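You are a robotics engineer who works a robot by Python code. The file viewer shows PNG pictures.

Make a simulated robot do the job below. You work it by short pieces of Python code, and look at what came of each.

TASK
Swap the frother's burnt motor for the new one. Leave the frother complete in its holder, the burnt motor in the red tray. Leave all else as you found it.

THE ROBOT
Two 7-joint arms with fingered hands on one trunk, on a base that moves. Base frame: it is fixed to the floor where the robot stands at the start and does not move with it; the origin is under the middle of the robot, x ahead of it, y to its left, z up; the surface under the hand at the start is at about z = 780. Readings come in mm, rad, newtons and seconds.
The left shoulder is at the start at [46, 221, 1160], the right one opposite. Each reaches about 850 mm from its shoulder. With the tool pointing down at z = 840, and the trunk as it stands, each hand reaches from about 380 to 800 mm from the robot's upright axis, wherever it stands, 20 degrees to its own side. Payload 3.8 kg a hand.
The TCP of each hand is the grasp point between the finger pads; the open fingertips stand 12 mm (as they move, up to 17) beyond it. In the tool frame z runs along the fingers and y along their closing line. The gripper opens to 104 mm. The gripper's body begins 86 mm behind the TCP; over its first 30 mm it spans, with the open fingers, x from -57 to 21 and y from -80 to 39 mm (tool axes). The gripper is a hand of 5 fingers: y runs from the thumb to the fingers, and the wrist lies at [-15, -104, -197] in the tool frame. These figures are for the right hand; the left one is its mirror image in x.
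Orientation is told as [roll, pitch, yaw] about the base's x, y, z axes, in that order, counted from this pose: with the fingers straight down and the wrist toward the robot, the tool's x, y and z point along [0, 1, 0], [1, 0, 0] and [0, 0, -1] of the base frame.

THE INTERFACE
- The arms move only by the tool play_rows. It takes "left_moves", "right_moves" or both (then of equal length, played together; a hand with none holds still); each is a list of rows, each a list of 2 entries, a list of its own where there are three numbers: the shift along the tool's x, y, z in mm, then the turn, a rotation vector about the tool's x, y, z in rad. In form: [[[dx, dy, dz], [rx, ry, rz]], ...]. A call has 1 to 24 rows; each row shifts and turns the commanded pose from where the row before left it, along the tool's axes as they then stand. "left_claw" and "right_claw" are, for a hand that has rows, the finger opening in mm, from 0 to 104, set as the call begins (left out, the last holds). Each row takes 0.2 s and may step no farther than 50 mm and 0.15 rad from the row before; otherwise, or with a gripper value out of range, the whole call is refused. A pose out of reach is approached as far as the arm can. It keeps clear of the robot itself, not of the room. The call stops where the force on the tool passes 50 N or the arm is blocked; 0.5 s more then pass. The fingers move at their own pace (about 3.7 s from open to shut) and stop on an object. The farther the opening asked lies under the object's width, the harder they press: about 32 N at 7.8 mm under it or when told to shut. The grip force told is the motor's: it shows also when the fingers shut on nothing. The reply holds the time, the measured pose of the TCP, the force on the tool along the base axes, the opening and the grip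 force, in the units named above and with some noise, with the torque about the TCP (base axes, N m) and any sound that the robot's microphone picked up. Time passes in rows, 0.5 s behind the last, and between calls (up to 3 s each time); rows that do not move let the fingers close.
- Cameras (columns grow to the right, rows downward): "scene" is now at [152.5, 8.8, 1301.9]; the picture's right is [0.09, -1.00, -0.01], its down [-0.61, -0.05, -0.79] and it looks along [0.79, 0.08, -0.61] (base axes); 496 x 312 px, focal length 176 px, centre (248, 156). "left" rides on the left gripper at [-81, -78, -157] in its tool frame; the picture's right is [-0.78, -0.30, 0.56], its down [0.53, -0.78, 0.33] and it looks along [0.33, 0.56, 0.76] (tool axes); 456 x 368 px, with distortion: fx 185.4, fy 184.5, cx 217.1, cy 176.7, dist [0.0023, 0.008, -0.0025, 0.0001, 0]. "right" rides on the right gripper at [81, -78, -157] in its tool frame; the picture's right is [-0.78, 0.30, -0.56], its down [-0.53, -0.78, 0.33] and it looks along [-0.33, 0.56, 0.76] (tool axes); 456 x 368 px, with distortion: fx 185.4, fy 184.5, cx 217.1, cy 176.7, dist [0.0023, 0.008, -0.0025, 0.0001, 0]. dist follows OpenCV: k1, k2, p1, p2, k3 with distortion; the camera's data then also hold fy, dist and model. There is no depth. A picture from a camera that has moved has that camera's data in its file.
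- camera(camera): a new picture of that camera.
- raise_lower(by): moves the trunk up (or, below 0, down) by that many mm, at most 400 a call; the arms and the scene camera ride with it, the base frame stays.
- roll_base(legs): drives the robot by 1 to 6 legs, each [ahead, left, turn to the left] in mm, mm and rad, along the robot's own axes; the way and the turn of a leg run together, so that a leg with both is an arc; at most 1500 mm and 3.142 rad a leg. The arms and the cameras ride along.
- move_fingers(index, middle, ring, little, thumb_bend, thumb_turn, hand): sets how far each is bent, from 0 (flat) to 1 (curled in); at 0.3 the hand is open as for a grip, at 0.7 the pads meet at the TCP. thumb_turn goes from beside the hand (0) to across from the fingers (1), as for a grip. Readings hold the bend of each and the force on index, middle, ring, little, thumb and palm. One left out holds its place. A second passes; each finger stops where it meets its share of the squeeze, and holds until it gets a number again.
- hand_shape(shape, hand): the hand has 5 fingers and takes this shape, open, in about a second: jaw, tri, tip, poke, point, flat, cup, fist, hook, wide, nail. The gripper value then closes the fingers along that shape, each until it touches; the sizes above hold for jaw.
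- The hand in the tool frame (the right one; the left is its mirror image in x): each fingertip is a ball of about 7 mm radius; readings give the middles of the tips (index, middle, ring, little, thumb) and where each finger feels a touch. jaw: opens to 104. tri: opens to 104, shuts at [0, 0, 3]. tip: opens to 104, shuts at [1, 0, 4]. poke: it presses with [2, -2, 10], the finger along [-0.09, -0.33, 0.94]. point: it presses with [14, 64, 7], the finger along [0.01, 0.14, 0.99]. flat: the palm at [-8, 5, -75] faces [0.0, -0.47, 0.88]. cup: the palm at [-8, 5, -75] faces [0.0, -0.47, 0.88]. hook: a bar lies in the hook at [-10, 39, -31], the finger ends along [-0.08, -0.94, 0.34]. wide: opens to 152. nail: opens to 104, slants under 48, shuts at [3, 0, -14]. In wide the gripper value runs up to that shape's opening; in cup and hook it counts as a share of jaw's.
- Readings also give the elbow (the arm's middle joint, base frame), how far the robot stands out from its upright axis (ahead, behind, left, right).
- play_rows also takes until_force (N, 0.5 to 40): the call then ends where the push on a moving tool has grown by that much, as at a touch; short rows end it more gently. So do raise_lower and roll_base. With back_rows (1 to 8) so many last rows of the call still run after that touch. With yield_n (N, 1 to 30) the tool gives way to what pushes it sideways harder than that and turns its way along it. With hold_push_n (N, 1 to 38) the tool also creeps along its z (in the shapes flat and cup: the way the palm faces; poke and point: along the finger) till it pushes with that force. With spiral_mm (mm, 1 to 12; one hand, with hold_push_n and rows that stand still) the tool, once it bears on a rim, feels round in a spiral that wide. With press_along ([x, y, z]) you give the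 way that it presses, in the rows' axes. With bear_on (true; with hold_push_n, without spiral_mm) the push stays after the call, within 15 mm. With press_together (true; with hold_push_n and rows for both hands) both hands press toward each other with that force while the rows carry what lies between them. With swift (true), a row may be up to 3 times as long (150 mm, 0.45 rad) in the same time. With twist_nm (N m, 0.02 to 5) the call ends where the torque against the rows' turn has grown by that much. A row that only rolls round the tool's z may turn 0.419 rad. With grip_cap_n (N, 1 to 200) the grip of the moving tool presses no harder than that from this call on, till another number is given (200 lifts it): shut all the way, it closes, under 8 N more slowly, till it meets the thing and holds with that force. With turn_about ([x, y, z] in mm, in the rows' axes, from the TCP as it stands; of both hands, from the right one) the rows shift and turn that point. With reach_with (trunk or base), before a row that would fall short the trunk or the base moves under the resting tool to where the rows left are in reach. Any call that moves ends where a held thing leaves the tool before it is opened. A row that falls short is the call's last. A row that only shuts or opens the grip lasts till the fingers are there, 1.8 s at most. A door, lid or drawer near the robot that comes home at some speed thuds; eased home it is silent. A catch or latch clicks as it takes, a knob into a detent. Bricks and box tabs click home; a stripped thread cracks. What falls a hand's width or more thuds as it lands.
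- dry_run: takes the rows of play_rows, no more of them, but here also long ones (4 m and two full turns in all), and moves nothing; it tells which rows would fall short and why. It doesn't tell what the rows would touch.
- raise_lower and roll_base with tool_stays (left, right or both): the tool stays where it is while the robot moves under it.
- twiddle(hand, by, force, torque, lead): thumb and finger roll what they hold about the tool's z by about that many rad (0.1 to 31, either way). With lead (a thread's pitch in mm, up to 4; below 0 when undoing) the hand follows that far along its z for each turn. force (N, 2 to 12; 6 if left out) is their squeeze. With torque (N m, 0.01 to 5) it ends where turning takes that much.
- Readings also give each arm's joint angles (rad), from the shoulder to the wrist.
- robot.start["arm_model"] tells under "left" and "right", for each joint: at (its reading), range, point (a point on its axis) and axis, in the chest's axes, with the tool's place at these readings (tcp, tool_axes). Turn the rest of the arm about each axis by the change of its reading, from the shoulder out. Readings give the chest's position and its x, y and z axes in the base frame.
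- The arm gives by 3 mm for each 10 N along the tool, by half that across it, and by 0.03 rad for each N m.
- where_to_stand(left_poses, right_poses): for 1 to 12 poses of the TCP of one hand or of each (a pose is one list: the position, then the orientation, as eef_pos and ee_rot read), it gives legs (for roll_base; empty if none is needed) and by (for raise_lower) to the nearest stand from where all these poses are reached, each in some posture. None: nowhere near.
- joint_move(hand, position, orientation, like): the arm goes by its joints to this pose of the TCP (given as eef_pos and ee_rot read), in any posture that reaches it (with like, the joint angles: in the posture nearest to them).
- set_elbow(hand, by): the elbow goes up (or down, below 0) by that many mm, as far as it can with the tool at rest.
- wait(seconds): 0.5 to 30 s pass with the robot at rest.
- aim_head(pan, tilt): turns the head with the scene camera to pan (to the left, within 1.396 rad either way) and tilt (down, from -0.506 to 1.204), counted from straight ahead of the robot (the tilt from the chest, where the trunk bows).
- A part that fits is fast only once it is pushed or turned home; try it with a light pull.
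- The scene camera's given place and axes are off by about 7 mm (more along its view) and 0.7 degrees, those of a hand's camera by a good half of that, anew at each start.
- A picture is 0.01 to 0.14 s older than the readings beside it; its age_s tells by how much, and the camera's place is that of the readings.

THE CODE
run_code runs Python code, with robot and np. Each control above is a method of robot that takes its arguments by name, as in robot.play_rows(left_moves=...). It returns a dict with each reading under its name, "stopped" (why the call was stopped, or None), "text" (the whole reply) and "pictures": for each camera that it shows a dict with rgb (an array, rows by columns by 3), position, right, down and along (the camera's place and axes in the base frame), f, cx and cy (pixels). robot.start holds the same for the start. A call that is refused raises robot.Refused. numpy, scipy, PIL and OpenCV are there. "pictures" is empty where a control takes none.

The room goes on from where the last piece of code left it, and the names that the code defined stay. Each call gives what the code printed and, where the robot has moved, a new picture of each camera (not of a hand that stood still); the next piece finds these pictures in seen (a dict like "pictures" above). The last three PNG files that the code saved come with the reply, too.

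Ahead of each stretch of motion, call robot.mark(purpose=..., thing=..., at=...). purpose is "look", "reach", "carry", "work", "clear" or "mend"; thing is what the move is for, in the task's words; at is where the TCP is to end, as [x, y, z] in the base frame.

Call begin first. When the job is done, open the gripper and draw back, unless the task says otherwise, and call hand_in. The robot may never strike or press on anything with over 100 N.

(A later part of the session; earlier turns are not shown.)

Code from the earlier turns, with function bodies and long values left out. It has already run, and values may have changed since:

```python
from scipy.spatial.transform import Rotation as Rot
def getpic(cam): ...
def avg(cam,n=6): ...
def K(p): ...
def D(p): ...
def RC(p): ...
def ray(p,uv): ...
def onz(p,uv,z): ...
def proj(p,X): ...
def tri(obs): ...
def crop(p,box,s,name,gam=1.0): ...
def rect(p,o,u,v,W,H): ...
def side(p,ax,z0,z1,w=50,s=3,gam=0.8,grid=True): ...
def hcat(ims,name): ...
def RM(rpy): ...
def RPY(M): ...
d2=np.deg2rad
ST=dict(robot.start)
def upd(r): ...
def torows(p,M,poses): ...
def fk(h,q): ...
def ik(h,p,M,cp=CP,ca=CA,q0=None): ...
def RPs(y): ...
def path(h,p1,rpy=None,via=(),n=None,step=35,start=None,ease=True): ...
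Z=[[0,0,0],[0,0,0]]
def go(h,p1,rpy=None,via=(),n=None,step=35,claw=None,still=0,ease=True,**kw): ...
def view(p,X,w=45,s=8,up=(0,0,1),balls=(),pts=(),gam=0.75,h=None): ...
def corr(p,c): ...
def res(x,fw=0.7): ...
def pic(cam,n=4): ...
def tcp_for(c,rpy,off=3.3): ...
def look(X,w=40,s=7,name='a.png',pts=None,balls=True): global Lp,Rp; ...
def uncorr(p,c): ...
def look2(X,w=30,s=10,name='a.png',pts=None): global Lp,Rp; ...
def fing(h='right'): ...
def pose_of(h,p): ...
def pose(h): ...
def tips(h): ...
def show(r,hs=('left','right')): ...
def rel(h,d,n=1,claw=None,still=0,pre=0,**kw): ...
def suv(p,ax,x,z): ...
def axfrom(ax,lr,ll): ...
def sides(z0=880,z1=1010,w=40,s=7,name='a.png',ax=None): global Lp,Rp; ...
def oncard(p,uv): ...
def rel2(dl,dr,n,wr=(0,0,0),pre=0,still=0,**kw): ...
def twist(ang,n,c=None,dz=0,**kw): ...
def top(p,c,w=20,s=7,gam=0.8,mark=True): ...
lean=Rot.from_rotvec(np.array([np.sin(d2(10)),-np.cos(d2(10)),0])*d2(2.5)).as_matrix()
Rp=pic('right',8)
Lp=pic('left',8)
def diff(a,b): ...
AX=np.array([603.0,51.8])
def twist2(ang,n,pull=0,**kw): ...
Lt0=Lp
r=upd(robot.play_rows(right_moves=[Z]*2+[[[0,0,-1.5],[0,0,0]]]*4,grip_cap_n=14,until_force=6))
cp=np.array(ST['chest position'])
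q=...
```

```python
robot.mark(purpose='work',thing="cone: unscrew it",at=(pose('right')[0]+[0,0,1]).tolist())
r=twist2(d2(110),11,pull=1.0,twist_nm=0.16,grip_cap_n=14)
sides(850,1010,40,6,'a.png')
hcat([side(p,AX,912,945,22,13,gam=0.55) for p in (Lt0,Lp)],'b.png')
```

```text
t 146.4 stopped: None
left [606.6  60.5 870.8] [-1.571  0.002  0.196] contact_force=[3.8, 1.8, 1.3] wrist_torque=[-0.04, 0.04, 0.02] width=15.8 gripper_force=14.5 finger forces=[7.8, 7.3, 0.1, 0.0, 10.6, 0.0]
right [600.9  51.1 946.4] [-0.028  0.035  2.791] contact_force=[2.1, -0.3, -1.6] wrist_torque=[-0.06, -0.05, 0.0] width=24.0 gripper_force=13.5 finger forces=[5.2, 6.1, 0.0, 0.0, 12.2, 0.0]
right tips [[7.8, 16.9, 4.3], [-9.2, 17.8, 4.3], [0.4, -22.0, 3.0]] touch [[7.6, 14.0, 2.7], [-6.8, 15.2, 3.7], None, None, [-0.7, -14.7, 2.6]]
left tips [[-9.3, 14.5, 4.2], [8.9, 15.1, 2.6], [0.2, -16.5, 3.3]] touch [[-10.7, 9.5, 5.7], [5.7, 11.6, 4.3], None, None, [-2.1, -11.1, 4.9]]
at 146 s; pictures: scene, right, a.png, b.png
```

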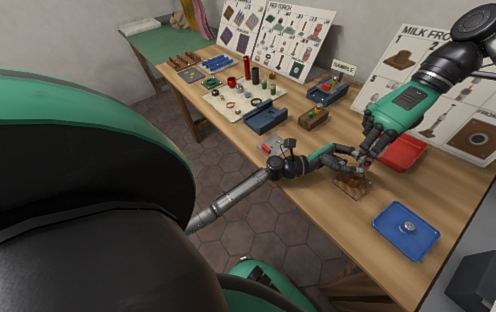

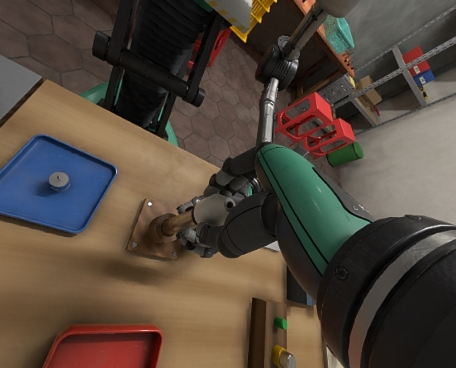

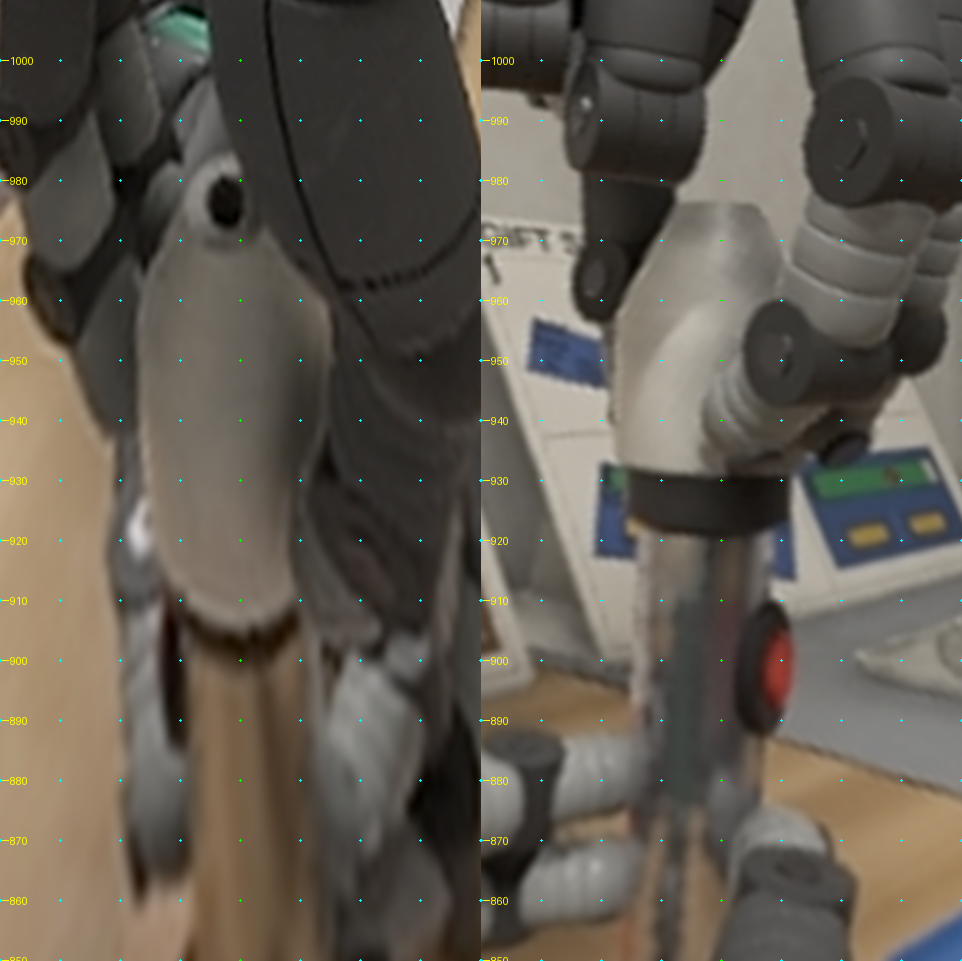

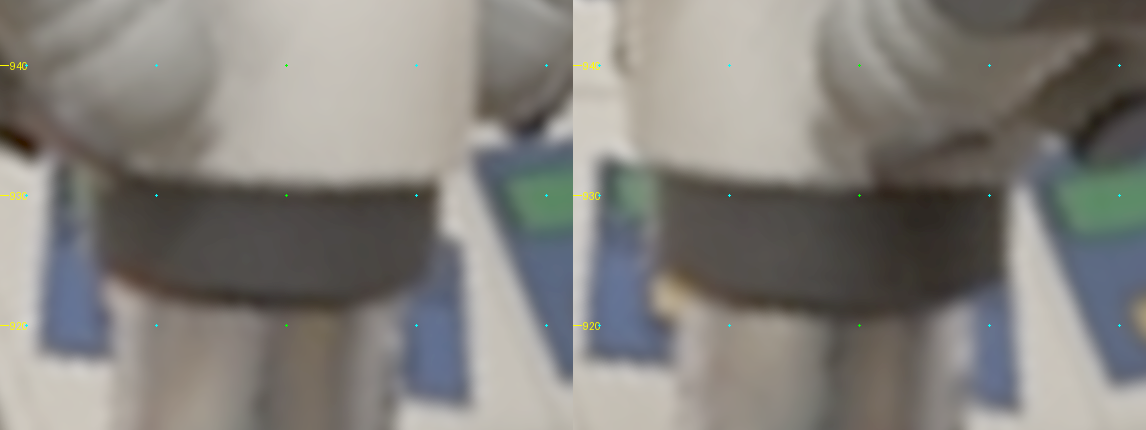

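```python
Rback=Rp
crop(Rback,(0,0,456,200),3,'c.png',0.6)
def turn(ang,n,dz=0,claw=None,pre=0,still=0,**kw):
    rows=[Z]*pre+[[[0,0,-dz/n],[0,0,-ang/n]]]*n+[Z]*still
    a={'right_moves':rows}
    if claw is not None:a['right_claw']=claw
    r=upd(robot.play_rows(**a,**kw));show(r);return r
robot.mark(purpose='work',thing="cone: unscrew it",at=(pose('right')[0]+[0,0,2]).tolist())
Lt1=Lp
r=turn(-d2(150),9,claw=44,pre=3)
r=turn(d2(150),12,dz=2.0,claw=15,pre=5,twist_nm=0.16,grip_cap_n=12);fing();fing('left')
sides(850,1010,40,6,'a.png')
hcat([side(p,AX,912,945,22,13,gam=0.55) for p in (Lt1,Lp)],'b.png')
```

```text
t 150.8 stopped: None
left [606.6  60.4 870.8] [-1.571  0.003  0.197] contact_force=[5.5, 1.9, 0.8] wrist_torque=[-0.01, 0.03, 0.04] width=15.8 gripper_force=14.1 finger forces=[8.5, 8.0, 0.0, 0.0, 11.1, 0.0]
right [602.6  51.8 946.4] [ 0.003 -0.04   0.177] contact_force=[0.2, 0.5, -0.2] wrist_torque=[0.01, -0.02, 0.04] width=42.5 gripper_force=0.1 finger forces=[0.1, 0.1, 0.0, 0.0, 0.0, 0.1]
t 155.3 stopped: None
left [606.5  60.6 870.8] [-1.571  0.004  0.196] contact_force=[2.9, 3.2, 1.5] wrist_torque=[-0.02, 0.04, 0.04] width=15.8 gripper_force=14.4 finger forces=[7.9, 6.8, 0.0, 0.0, 11.6, 0.0]
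right [603.   52.3 947.5] [-0.033  0.031  2.793] contact_force=[3.8, -1.6, -1.5] wrist_torque=[-0.04, -0.04, -0.02] width=26.6 gripper_force=11.7 finger forces=[3.0, 4.3, 0.0, 0.1, 11.1, 0.1]
right tips [[7.8, 19.3, 3.1], [-8.7, 18.5, 3.6], [-0.6, -20.4, 3.1]] touch [[5.6, 14.9, 3.1], [-7.5, 14.1, 3.8], None, None, [-0.3, -16.5, 3.7]]
left tips [[-9.3, 14.5, 4.2], [8.3, 14.5, 3.3], [0.2, -16.5, 3.3]] touch [[-7.7, 10.4, 5.5], [7.5, 11.2, 3.6], None, None, [0.0, -12.9, 3.3]]
at 155 s; pictures: scene, c.png, a.png, b.png
```

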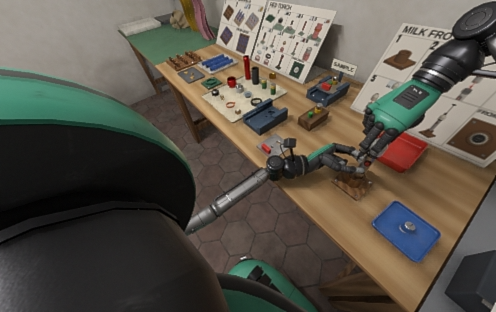

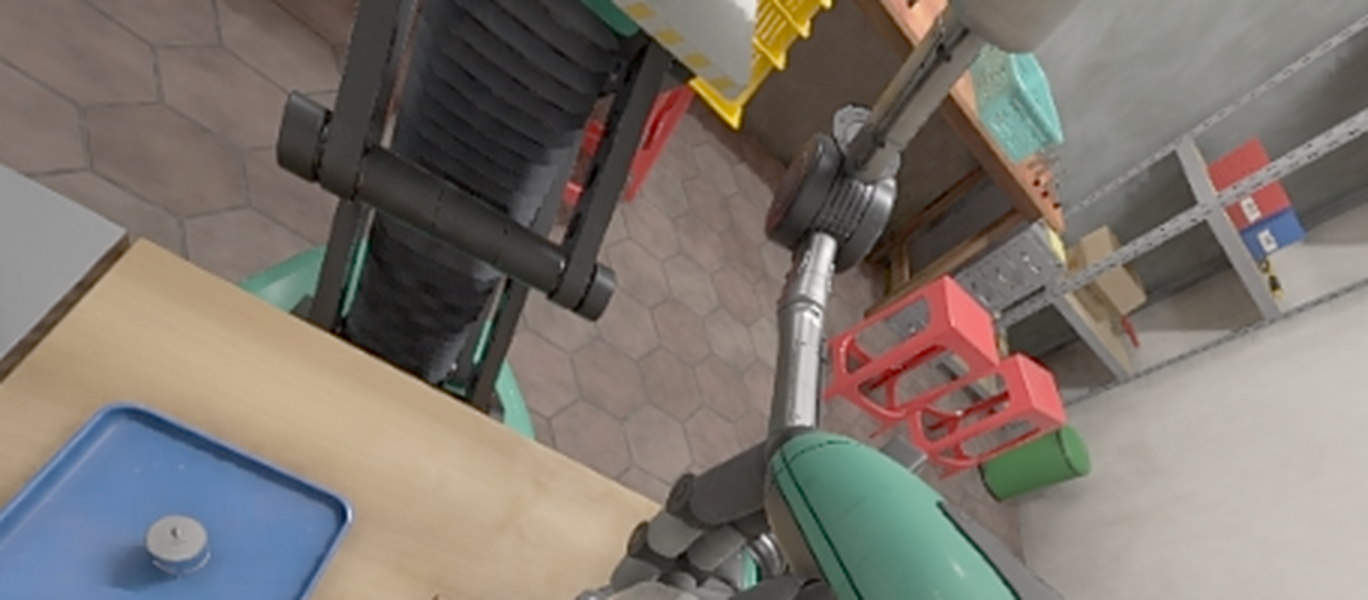

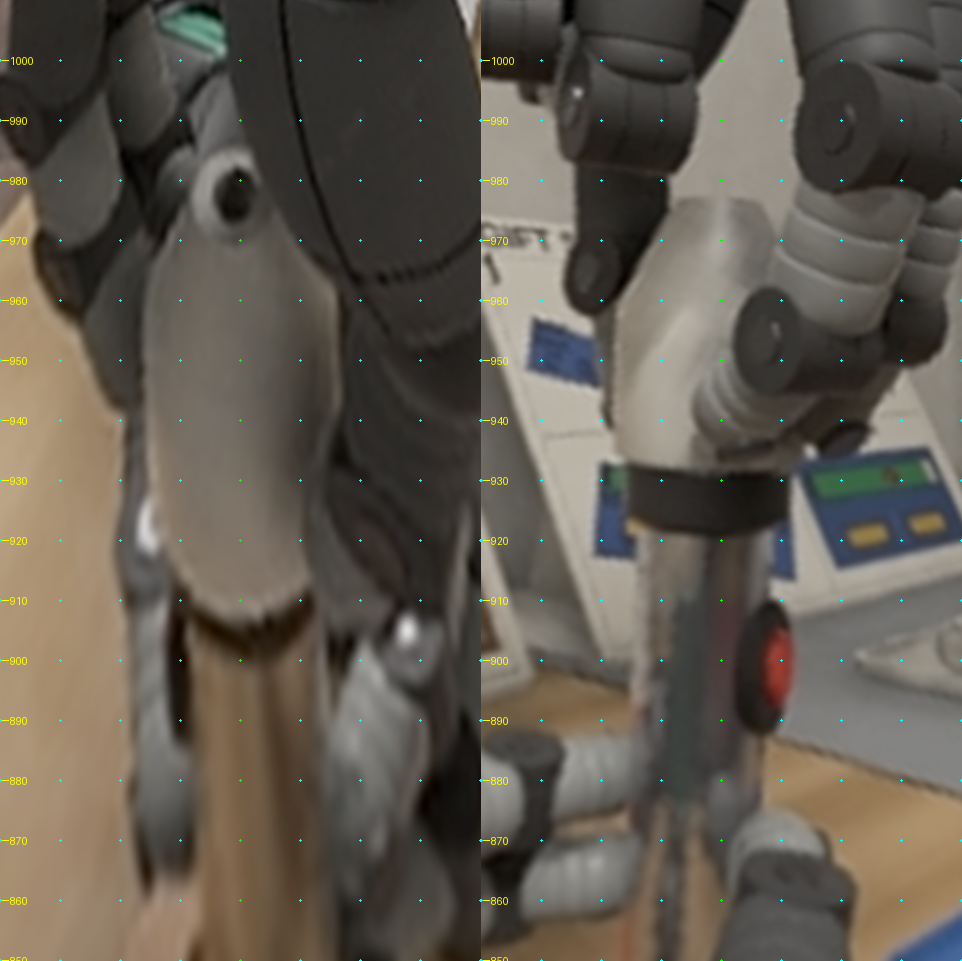

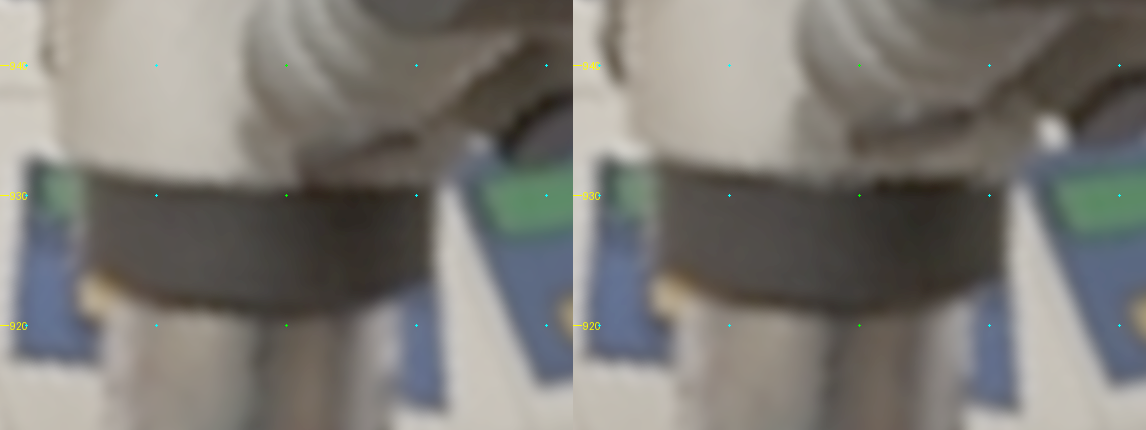

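```python
robot.mark(purpose='work',thing="cone: unscrew it",at=(pose('right')[0]+[0,0,3]).tolist())
Ls=[Lp]
for k in range(2):
    r=turn(-d2(160),8,dz=-2.0 if k==0 else -3.2,claw=42,pre=3)
    r=turn(d2(160),11,dz=4.0,claw=15,pre=5,still=2,twist_nm=0.16,grip_cap_n=12)
    Ls.append(pic('left'))
    if r['right_mean force'][2]>-1.0 or r['stopped']:break
fing();fing('left')
sides(850,1010,40,6,'a.png')
hcat([side(p,AX,912,985,22,9,gam=0.55) for p in Ls],'b.png')
```

```text
t 159.2 stopped: None
left [606.3  60.5 871. ] [-1.572  0.002  0.197] contact_force=[5.1, 2.8, 1.5] wrist_torque=[-0.02, 0.04, 0.04] width=15.5 gripper_force=14.1 finger forces=[8.8, 7.2, 0.0, 0.0, 10.7, 0.1]
right [602.6  52.6 947.4] [ 0.017 -0.044  0.001] contact_force=[-0.2, 0.4, 0.4] wrist_torque=[-0.03, 0.02, 0.0] width=42.4 gripper_force=0.1 finger forces=[0.0, 0.0, 0.0, 0.0, 0.0, 0.0]
t 163.6 stopped: None
left [606.5  60.7 870.6] [-1.572  0.002  0.196] contact_force=[1.9, 3.7, 2.7] mean force=[2.09, 2.31, 2.98] wrist_torque=[-0.05, 0.06, 0.02] width=15.4 gripper_force=13.8 finger forces=[8.3, 7.1, 0.0, 0.0, 12.6, 0.0]
right [601.5  51.8 949.6] [-0.03   0.028  2.795] contact_force=[4.6, -0.2, -6.3] mean force=[5.05, -1.92, -2.96] wrist_torque=[0.0, -0.06, -0.05] width=26.2 gripper_force=11.8 finger forces=[3.2, 3.8, 0.0, 0.0, 10.8, 0.0]
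t 168.0 stopped: None
left [606.5  60.4 870.6] [-1.572  0.002  0.197] contact_force=[4.5, 2.2, 0.7] wrist_torque=[-0.01, 0.08, 0.05] width=16.3 gripper_force=14.2 finger forces=[9.1, 7.5, 0.0, 0.1, 11.4, 0.1]
right [602.5  53.2 949.3] [ 0.012 -0.043 -0.003] contact_force=[-0.1, 0.0, -0.8] wrist_torque=[-0.03, 0.0, 0.0] width=41.4 gripper_force=0.1 finger forces=[0.1, 0.0, 0.0, 0.0, 0.1, 0.0]
t 172.2 stopped: None
left [606.8  60.6 870.5] [-1.572  0.003  0.196] contact_force=[3.2, 2.8, 3.7] mean force=[2.48, 2.09, 2.66] wrist_torque=[-0.02, 0.06, 0.03] width=16.9 gripper_force=14.3 finger forces=[8.5, 7.0, 0.0, 0.0, 12.0, 0.0]
right [601.5  52.6 949.8] [-0.029  0.033  2.791] contact_force=[3.9, -0.9, -4.1] mean force=[5.1, -1.18, -4.08] wrist_torque=[-0.04, -0.02, -0.07] width=23.2 gripper_force=11.7 finger forces=[4.0, 3.8, 0.1, 0.0, 12.3, 0.0]
right tips [[9.1, 18.9, 3.3], [-9.2, 17.8, 3.5], [2.0, -20.8, 2.7]] touch [[5.8, 14.0, 3.9], [-6.7, 13.6, 4.3], None, None, [1.4, -15.5, 2.9]]
left tips [[-8.4, 13.8, 4.7], [8.2, 15.1, 3.8], [-0.1, -16.2, 2.7]] touch [[-8.5, 9.7, 5.1], [9.1, 11.4, 4.5], None, None, [0.6, -12.6, 4.5]]
at 172 s; pictures: scene, right, a.png, b.png
```

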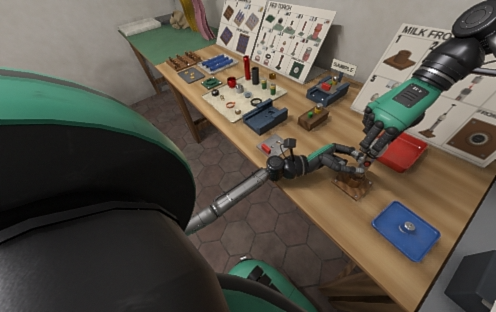

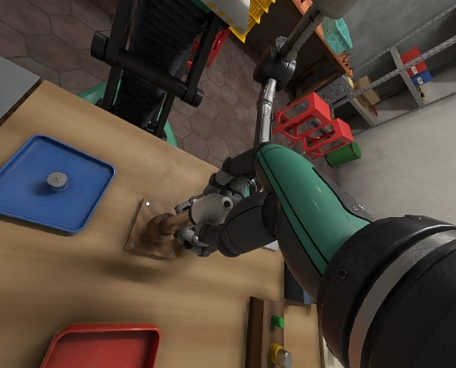

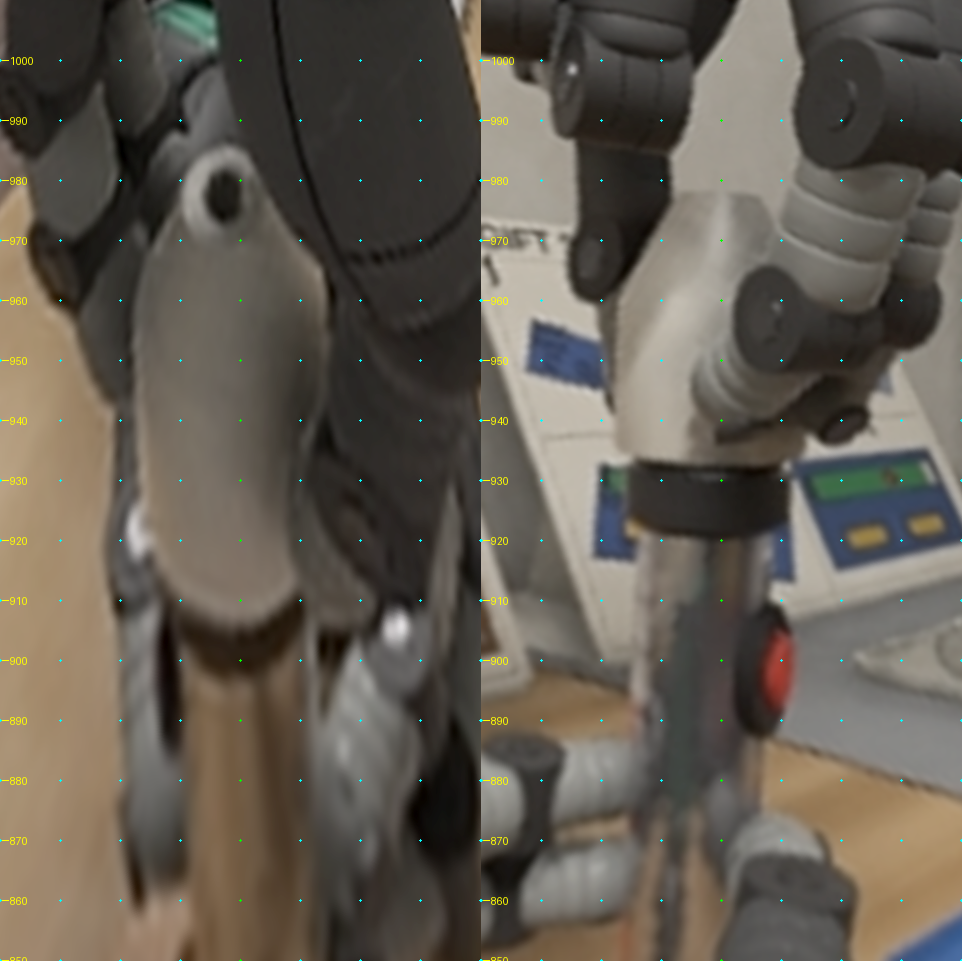

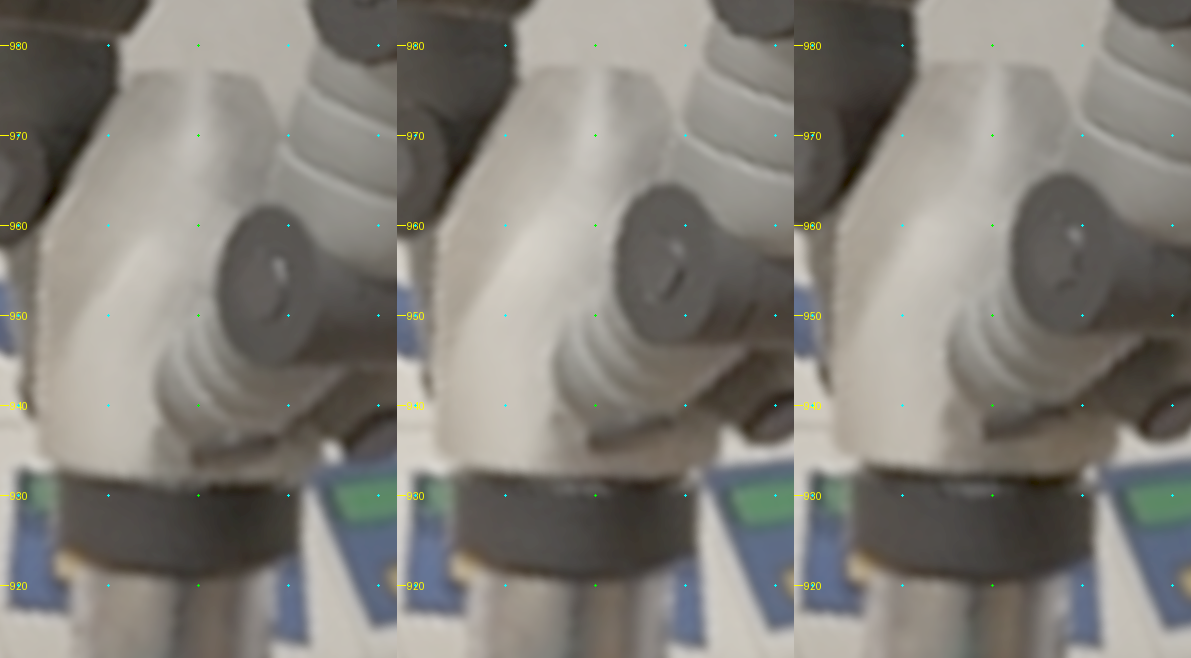

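```python
def turn(ang,n,dz=0,dxy=(0,0),claw=None,pre=0,still=0,**kw):
    p,M=pose('right');ps=[]
    for i in range(1,n+1):
        u=i/n;ps.append((p+np.array([*dxy,0])*u-M[:,2]*dz*u,M@Rot.from_rotvec([0,0,-ang*u]).as_matrix()))
    a={'right_moves':[Z]*pre+torows(p,M,ps)+[Z]*still}
    if claw is not None:a['right_claw']=claw
    r=upd(robot.play_rows(**a,**kw));show(r);return r
robot.mark(purpose='work',thing="cone: unscrew it",at=(pose('right')[0]+[0,0,2]).tolist())
Ls=[Lp];nst=0
for k in range(3):
    r=turn(-d2(160),8,dz=-3.5,dxy=(0,0) if k==0 else (-1.5,0.4),claw=42,pre=3)
    r=turn(d2(160),10,dz=3.8,dxy=(1.5,-0.4),claw=15,pre=5,still=2,twist_nm=0.16,grip_cap_n=12);nst+=1
    Ls.append(pic('left'))
    if r['right_mean force'][2]>-1.0 or r['stopped']:break
fing();fing('left')
sides(850,1010,40,6,'a.png')
hcat([side(p,AX,912,985,18,8,gam=0.55) for p in Ls],'b.png')
```

```text
t 176.7 stopped: None
left [606.7  60.5 870.4] [-1.571  0.002  0.197] contact_force=[4.0, 2.4, 0.0] wrist_torque=[-0.01, 0.05, 0.0] width=15.9 gripper_force=14.2 finger forces=[9.0, 7.7, 0.0, 0.0, 11.9, 0.0]
right [603.1  53.2 950.7] [ 0.014 -0.04  -0.002] contact_force=[-0.5, -0.2, 0.6] wrist_torque=[-0.01, 0.0, -0.03] width=42.3 gripper_force=0.1 finger forces=[0.1, 0.0, 0.0, 0.1, 0.1, 0.0]
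t 180.9 stopped: None
left [606.6  60.7 870.4] [-1.571  0.002  0.196] contact_force=[3.0, 3.1, 2.0] mean force=[3.02, 2.42, 2.21] wrist_torque=[-0.01, 0.03, 0.07] width=15.4 gripper_force=13.5 finger forces=[8.5, 7.5, 0.0, 0.0, 12.1, 0.1]
right [602.4  51.5 950.6] [-0.03   0.03   2.796] contact_force=[1.8, -1.2, -4.7] mean force=[2.51, -2.29, -4.5] wrist_torque=[-0.01, -0.04, -0.02] width=26.1 gripper_force=11.6 finger forces=[3.8, 4.4, 0.0, 0.0, 9.8, 0.0]
t 185.2 stopped: None
left [605.1  60.2 870.7] [-1.571  0.003  0.196] contact_force=[4.8, 1.1, 1.2] wrist_torque=[0.01, 0.07, 0.06] width=16.5 gripper_force=14.0 finger forces=[8.1, 7.9, 0.0, 0.0, 10.7, 0.0]
right [602.4  52.6 949.6] [ 0.015 -0.043 -0.003] contact_force=[-0.5, -0.7, -1.2] wrist_torque=[-0.03, 0.04, 0.02] width=41.8 gripper_force=0.1 finger forces=[0.0, 0.0, 0.0, 0.0, 0.1, 0.0]
t 189.6 stopped: None
left [605.2  60.3 870.9] [-1.571  0.003  0.196] contact_force=[3.8, 1.3, 2.4] mean force=[3.36, 2.24, 2.25] wrist_torque=[-0.03, 0.04, 0.03] width=16.5 gripper_force=14.1 finger forces=[8.0, 7.4, 0.0, 0.0, 10.7, 0.0]
right [602.6  52.2 951.8] [-0.027  0.03   2.79 ] contact_force=[-0.2, -1.0, -6.7] mean force=[2.21, -1.44, -6.39] wrist_torque=[-0.02, 0.0, -0.05] width=26.2 gripper_force=12.4 finger forces=[4.2, 5.3, 0.0, 0.0, 9.6, 0.0]
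t 193.9 stopped: None
left [605.   60.  870.8] [-1.571  0.004  0.196] contact_force=[4.0, 2.3, -0.4] wrist_torque=[0.0, 0.07, 0.05] width=16.7 gripper_force=13.9 finger forces=[9.0, 6.6, 0.0, 0.0, 10.6, 0.0]
right [602.2  53.2 950.4] [ 0.012 -0.044 -0.   ] contact_force=[0.8, -0.4, -0.1] wrist_torque=[0.0, -0.02, 0.01] width=42.9 gripper_force=0.0 finger forces=[0.0, 0.0, 0.0, 0.0, 0.0, 0.1]
t 198.1 stopped: None
left [605.1  60.  870.7] [-1.571  0.003  0.196] contact_force=[2.1, 2.8, 2.0] mean force=[2.73, 2.19, 1.85] wrist_torque=[-0.01, 0.01, 0.05] width=16.7 gripper_force=14.1 finger forces=[8.2, 7.0, 0.0, 0.1, 11.7, 0.0]
right [602.8  51.6 953.8] [-0.029  0.03   2.793] contact_force=[2.1, -0.9, -4.2] mean force=[3.34, -1.35, -4.64] wrist_torque=[0.0, -0.01, -0.04] width=26.2 gripper_force=11.7 finger forces=[3.6, 4.8, 0.0, 0.0, 10.1, 0.1]
right tips [[8.7, 18.5, 3.0], [-8.6, 18.2, 4.8], [1.3, -21.0, 2.7]] touch [[6.7, 14.9, 2.8], [-6.7, 13.6, 3.6], None, None, [0.7, -14.7, 3.6]]
left tips [[-8.4, 13.8, 4.7], [8.2, 15.2, 4.1], [-0.1, -16.2, 2.7]] touch [[-8.9, 10.2, 5.6], [9.3, 10.7, 4.5], None, None, [0.1, -11.7, 4.3]]
at 198 s; pictures: scene, right, a.png, b.png
```

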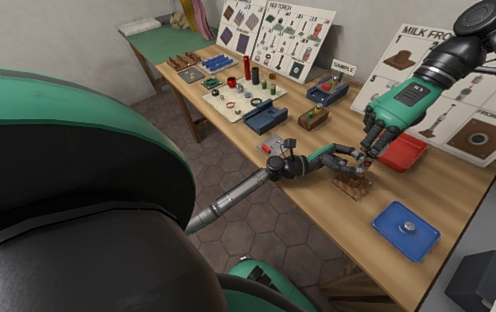

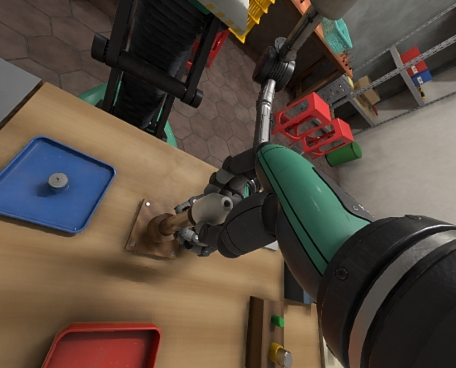

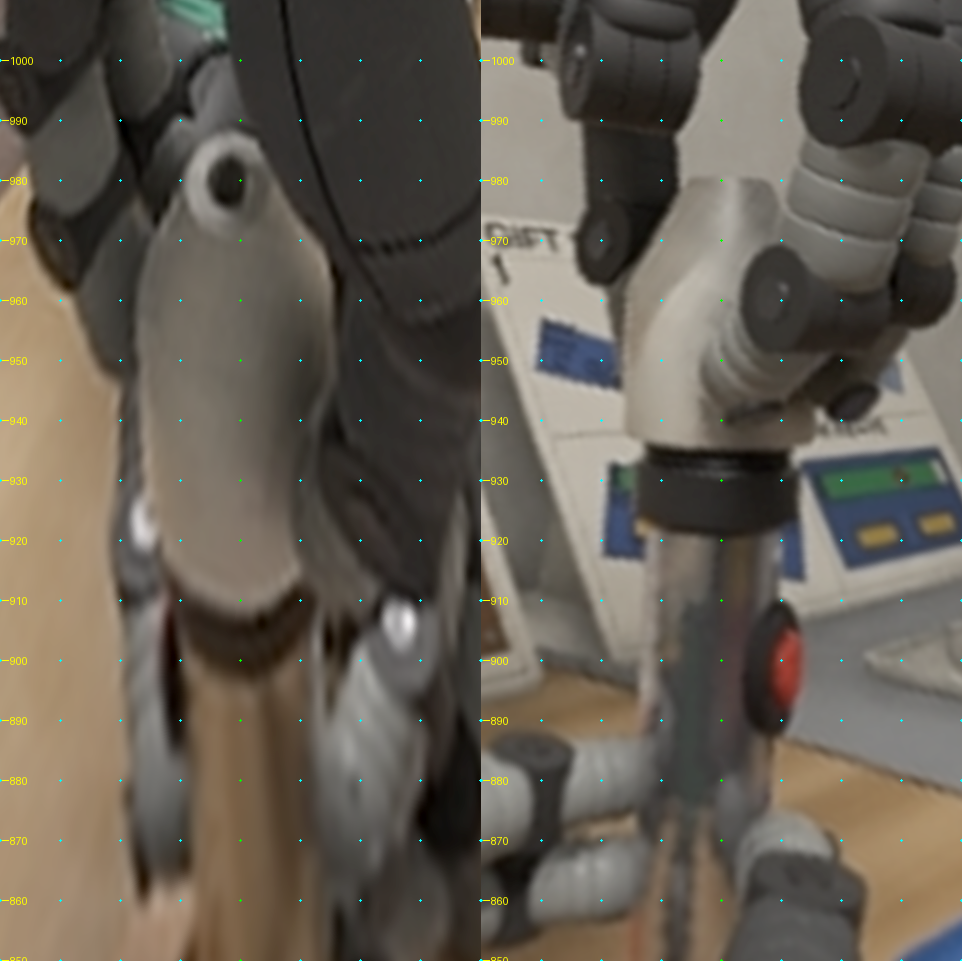

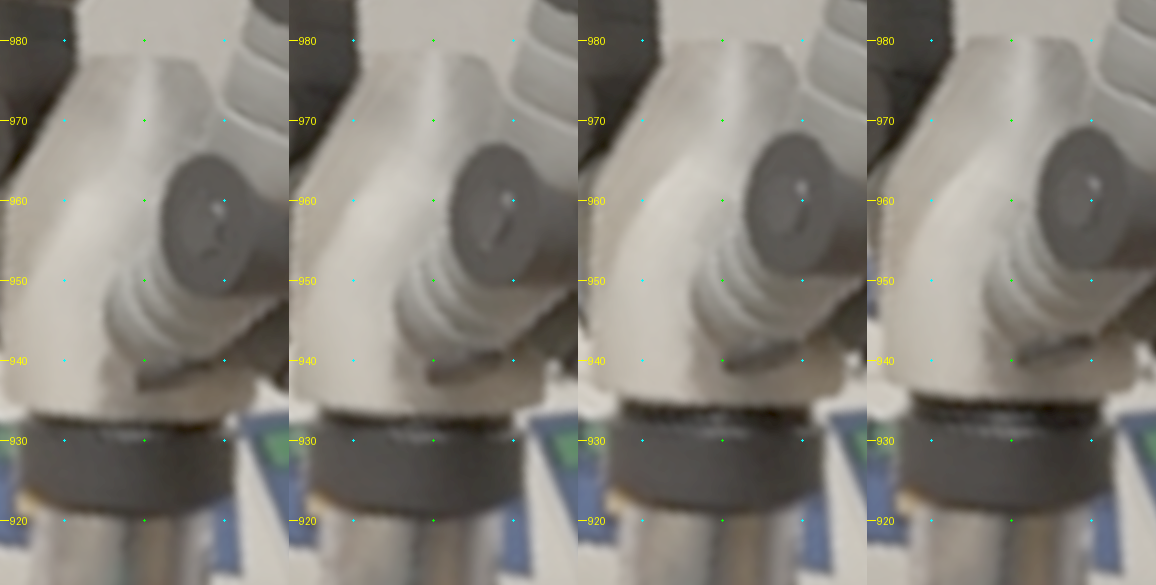

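```python
robot.mark(purpose='work',thing="cone: unscrew it",at=(pose('right')[0]+[0,0,2]).tolist())
Ls=[Lp]
for k in range(3):
    r=turn(-d2(160),8,dz=-3.7,dxy=(-1.5,0.4),claw=42,pre=3)
    r=turn(d2(160),10,dz=3.8,dxy=(1.5,-0.4),claw=15,pre=5,still=2,twist_nm=0.16,grip_cap_n=12);nst+=1
    Ls.append(pic('left'))
    if r['right_mean force'][2]>-1.5 or r['stopped']:break
fing();fing('left');print(nst)
sides(850,1010,40,6,'a.png')
hcat([side(p,AX,912,985,18,8,gam=0.55) for p in Ls],'b.png')
```

```text
t 202.1 stopped: None
left [605.1  60.  870.7] [-1.571  0.003  0.196] contact_force=[5.1, 2.6, 1.4] wrist_torque=[-0.03, 0.01, 0.04] width=16.8 gripper_force=14.4 finger forces=[8.7, 7.5, 0.1, 0.0, 11.1, 0.0]
right [602.  53. 951.] [ 0.018 -0.045 -0.003] contact_force=[0.4, 0.3, -0.3] wrist_torque=[0.02, 0.02, -0.01] width=42.7 gripper_force=0.0 finger forces=[0.1, 0.1, 0.0, 0.0, 0.0, 0.1]
t 206.5 stopped: None
left [605.   60.3 870.5] [-1.57   0.003  0.197] contact_force=[4.8, 1.2, 0.8] mean force=[4.93, 1.71, 0.62] wrist_torque=[0.0, 0.04, 0.04] width=16.8 gripper_force=14.2 finger forces=[8.8, 7.4, 0.0, 0.0, 10.8, 0.0]
right [601.1  51.9 956.1] [-0.024  0.033  2.79 ] contact_force=[0.4, -0.9, 0.4] mean force=[0.17, -1.04, -0.45] wrist_torque=[0.04, 0.0, 0.03] width=23.5 gripper_force=12.0 finger forces=[4.9, 6.3, 0.0, 0.1, 11.5, 0.1]
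right tips [[8.9, 17.7, 3.6], [-9.3, 19.0, 3.4], [-1.5, -19.6, 3.5]] touch [[6.8, 13.8, 4.3], [-8.1, 15.0, 3.8], None, None, [-1.0, -15.0, 3.0]]
left tips [[-8.4, 13.8, 4.7], [8.2, 15.2, 4.1], [0.3, -15.2, 3.3]] touch [[-8.1, 10.5, 5.4], [8.9, 11.3, 3.4], None, None, [-0.3, -11.0, 3.7]]
4
at 206 s; pictures: scene, a.png, b.png
```

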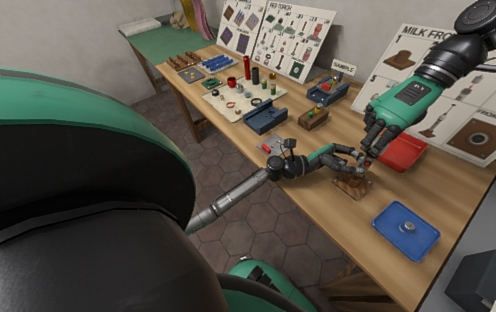

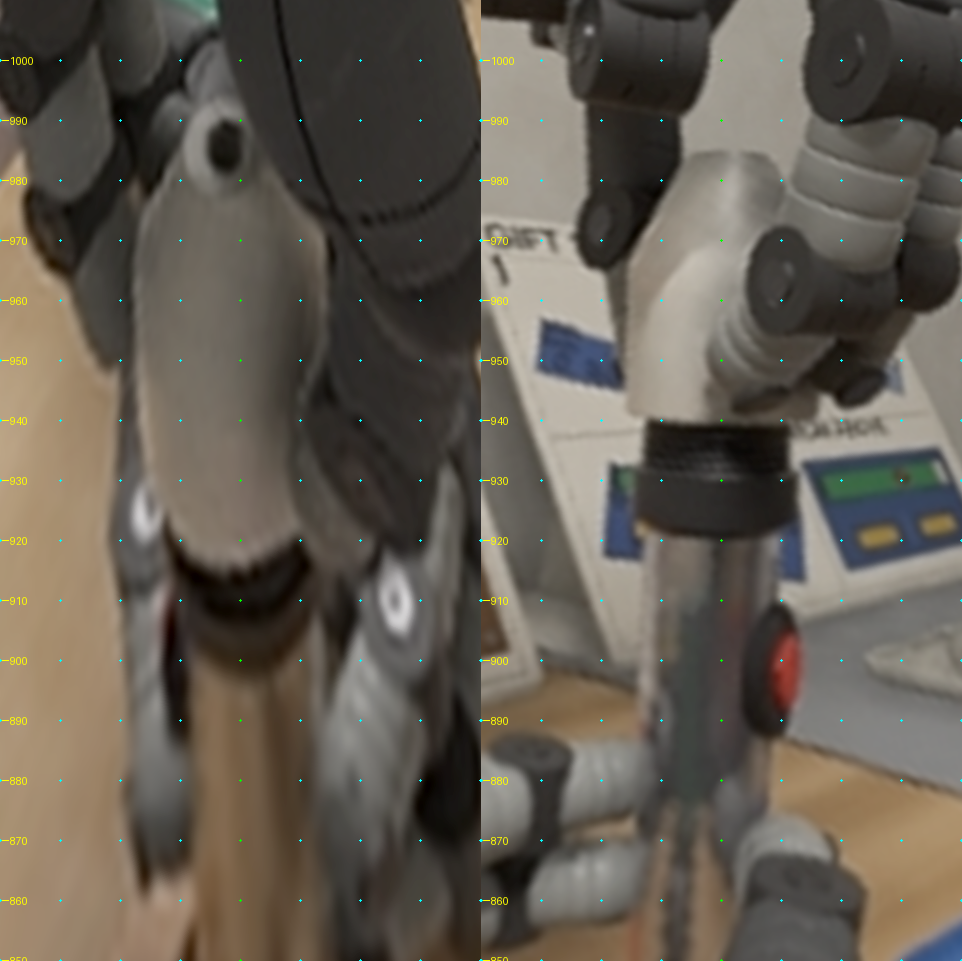

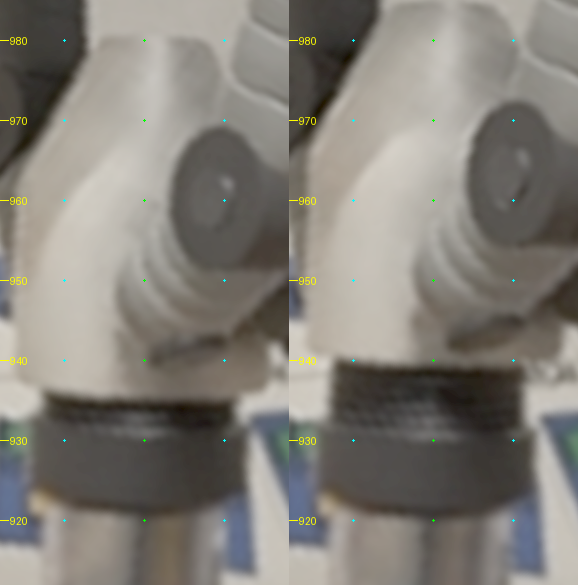

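```python
CFREE=pose('right');LFREE=Lp;up=-CFREE[1][:,2];print(up)
robot.mark(purpose='carry',thing="cone: lift it off",at=(CFREE[0]+up*42).tolist())
rows=[[[0,0,-5],[0,0,0]]]*3+[[[0,0,-4.5],[0,0,0.14]]]*6
r=upd(robot.play_rows(right_moves=rows,until_force=5));show(r)
sides(880,1040,40,6,'a.png')
```

```text
[-0.04  -0.011  0.999]
t 208.7 stopped: None
left [605.   60.1 870.4] [-1.57   0.003  0.197] contact_force=[4.4, 1.7, 1.5] wrist_torque=[0.0, 0.03, 0.06] width=16.8 gripper_force=14.0 finger forces=[8.8, 7.4, 0.1, 0.0, 10.9, 0.0]
right [599.2  52.2 998.7] [-0.04   0.002  1.954] contact_force=[-0.6, -0.4, 0.1] wrist_torque=[0.03, 0.02, 0.01] width=23.5 gripper_force=12.2 finger forces=[5.2, 6.3, 0.0, 0.0, 11.5, 0.0]
at 209 s; pictures: scene, right, a.png
```

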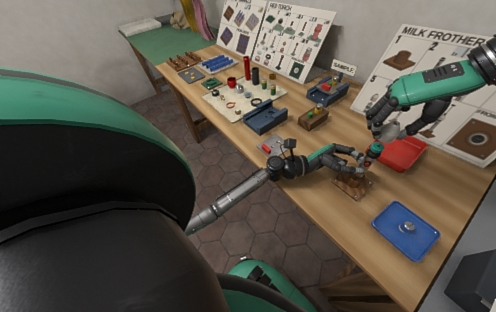

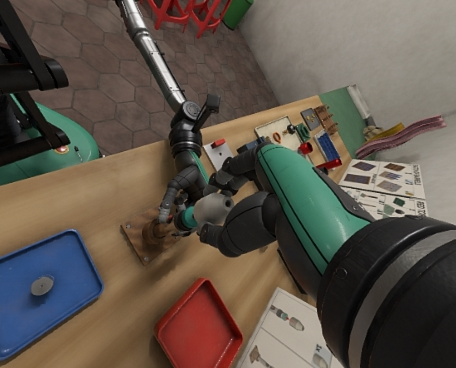

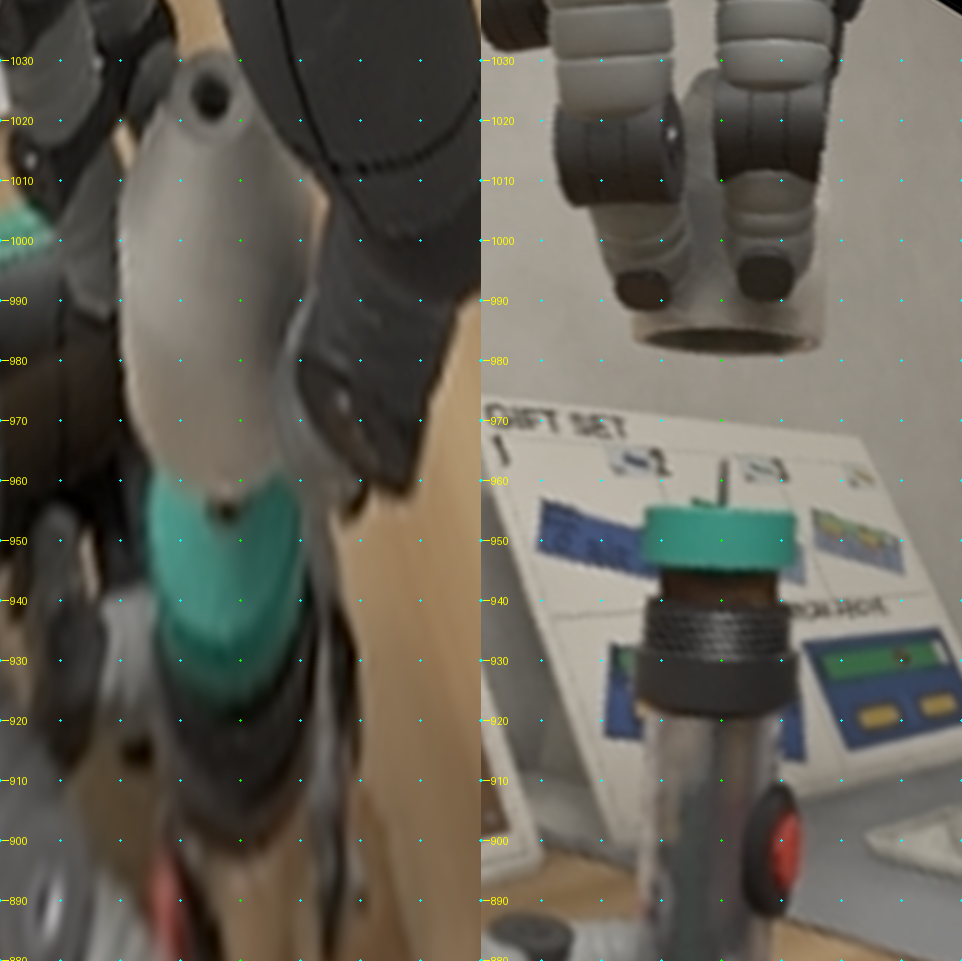

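```python
TV=[0,0,d2(40)];CP_=np.array([690,-160.])
robot.mark(purpose='carry',thing="cone: set it aside",at=[*CP_,795])
r=go('right',[*CP_,812],TV,via=[[690,-160,1000]],n=14)
r=rel('right',[0,0,-21],n=7,until_force=2.5)
Rp,Lp=pic('right'),pic('left')
hcat([side(p,CP_,760,860,40,6) for p in (Rp,Lp)],'a.png');crop(Rp,(0,0,456,368),2.5,'b.png',0.7)
```

```text
t 211.9 stopped: None
left [605.   60.  870.5] [-1.57   0.003  0.197] contact_force=[5.0, 1.4, 0.0] wrist_torque=[0.04, 0.02, 0.07] width=16.6 gripper_force=14.0 finger forces=[8.8, 7.5, 0.0, 0.0, 11.0, 0.1]
right [ 692.2 -161.4  810.1] [-0.002  0.001  0.699] contact_force=[-0.4, -0.4, -0.6] wrist_torque=[0.0, -0.01, 0.0] width=23.5 gripper_force=12.0 finger forces=[5.2, 6.3, 0.0, 0.0, 11.4, 0.0]
t 214.0 stopped: stopped in row 7 (right hand): the force on the tool changed by as much as was asked; the commanded pose now lies on the row's line, as far along as the tool got
left [606.3  60.5 871.9] [-1.569  0.004  0.201] contact_force=[2.8, 1.3, -1.5] wrist_torque=[0.0, 0.05, 0.03] width=16.6 gripper_force=14.1 finger forces=[8.0, 6.9, 0.0, 0.0, 12.4, 0.0]
right [ 692.  -162.3  793.9] [-0.004  0.001  0.694] contact_force=[0.3, -0.6, 0.5] wrist_torque=[0.0, 0.01, -0.03] width=24.8 gripper_force=12.3 finger forces=[6.3, 6.5, 0.0, 0.1, 12.2, 0.0]
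  | stopped in row 7 (right hand): the force on the tool changed by as much as was asked; the commanded pose now lies on the row's line, as far along as the tool got
at 214 s; pictures: scene, right, a.png, b.png
```

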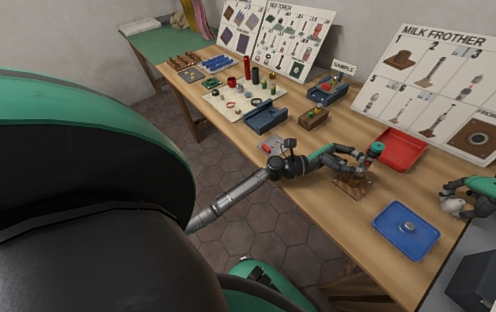

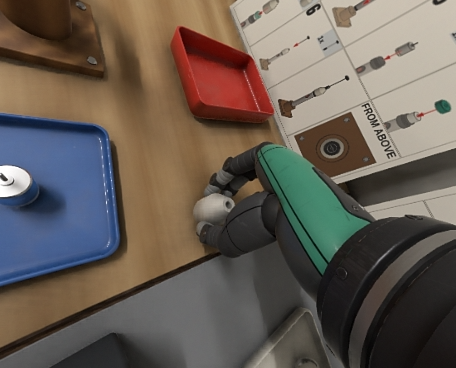

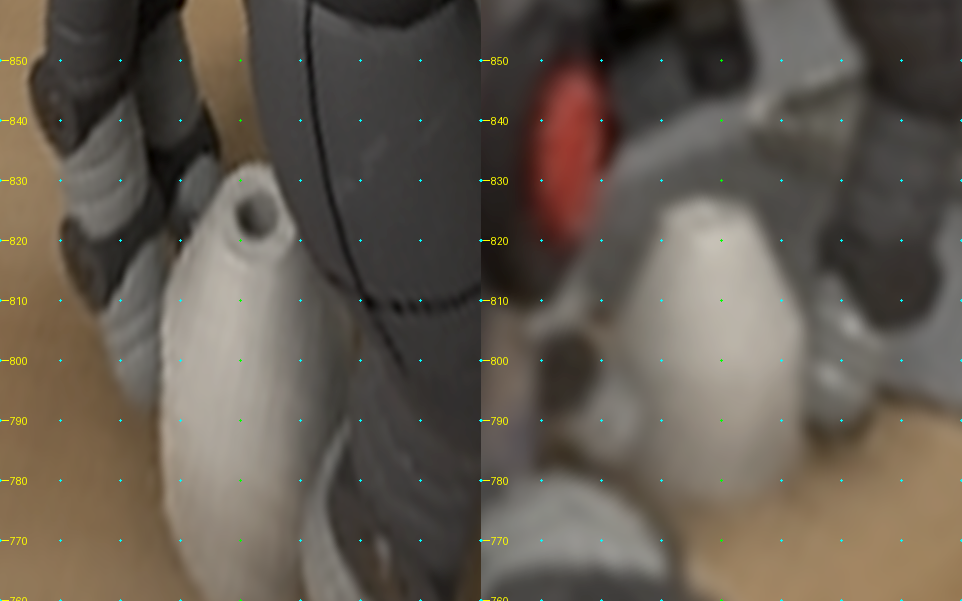

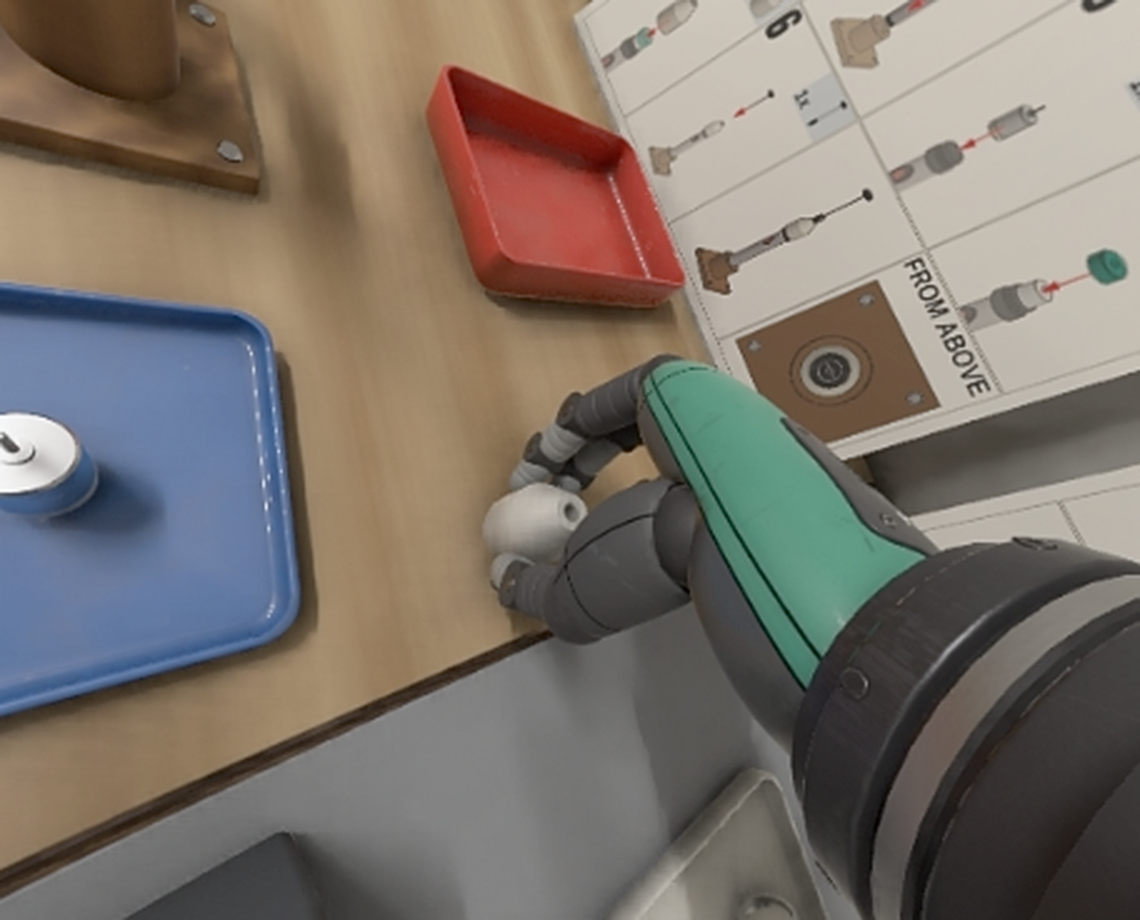

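```python
CPARK=pose('right')
AX=np.array([602.3,52.0]);TL=RPY(lean@RM(TV))
robot.mark(purpose='clear',thing="cone",at=(CPARK[0]+[0,0,50]).tolist())
r=rel('right',[0,0,52],n=3,pre=3,claw=42)
GG=tcp_for([*AX,957],TL,3.6)
robot.mark(purpose='reach',thing="green cap on the motor",at=GG.tolist())
r=go('right',GG,TL,via=[[680,-140,1040],[600,52,1060]],n=13)
sides(890,990,40,7,'a.png')
vs=look2([*AX,951],40,7.5,'b.png');print(tips('right'))
```

```text
t 216.5 stopped: None
left [606.3  60.4 871.9] [-1.569  0.004  0.2  ] contact_force=[2.0, 0.5, -0.5] wrist_torque=[-0.01, 0.04, 0.05] width=16.6 gripper_force=14.7 finger forces=[8.0, 7.1, 0.1, 0.0, 12.3, 0.1]
right [ 692.2 -162.7  846.4] [-0.005 -0.001  0.694] contact_force=[-0.1, -0.3, 0.2] wrist_torque=[-0.01, 0.0, -0.03] width=42.7 gripper_force=0.0 finger forces=[0.1, 0.1, 0.0, 0.0, 0.0, 0.0]
t 220.3 stopped: None
left [606.4  60.4 871.8] [-1.568  0.003  0.2  ] contact_force=[2.8, 0.9, -0.7] wrist_torque=[0.0, 0.01, 0.02] width=16.6 gripper_force=13.7 finger forces=[8.0, 6.9, 0.0, 0.1, 12.1, 0.1]
right [602.1  51.5 960.7] [-0.019 -0.035  0.698] contact_force=[0.2, 0.5, -0.4] wrist_torque=[0.01, 0.0, 0.0] width=42.7 gripper_force=0.1 finger forces=[0.0, 0.0, 0.0, 0.1, 0.0, 0.1]
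[[ 618.005   75.52   957.799]
 [ 628.843   63.347  958.427]
 [ 610.446   27.465 1016.879]
 [ 616.915   17.891 1022.561]
 [ 580.218   33.267  957.   ]]
at 220 s; pictures: scene, right, a.png, b.png
```

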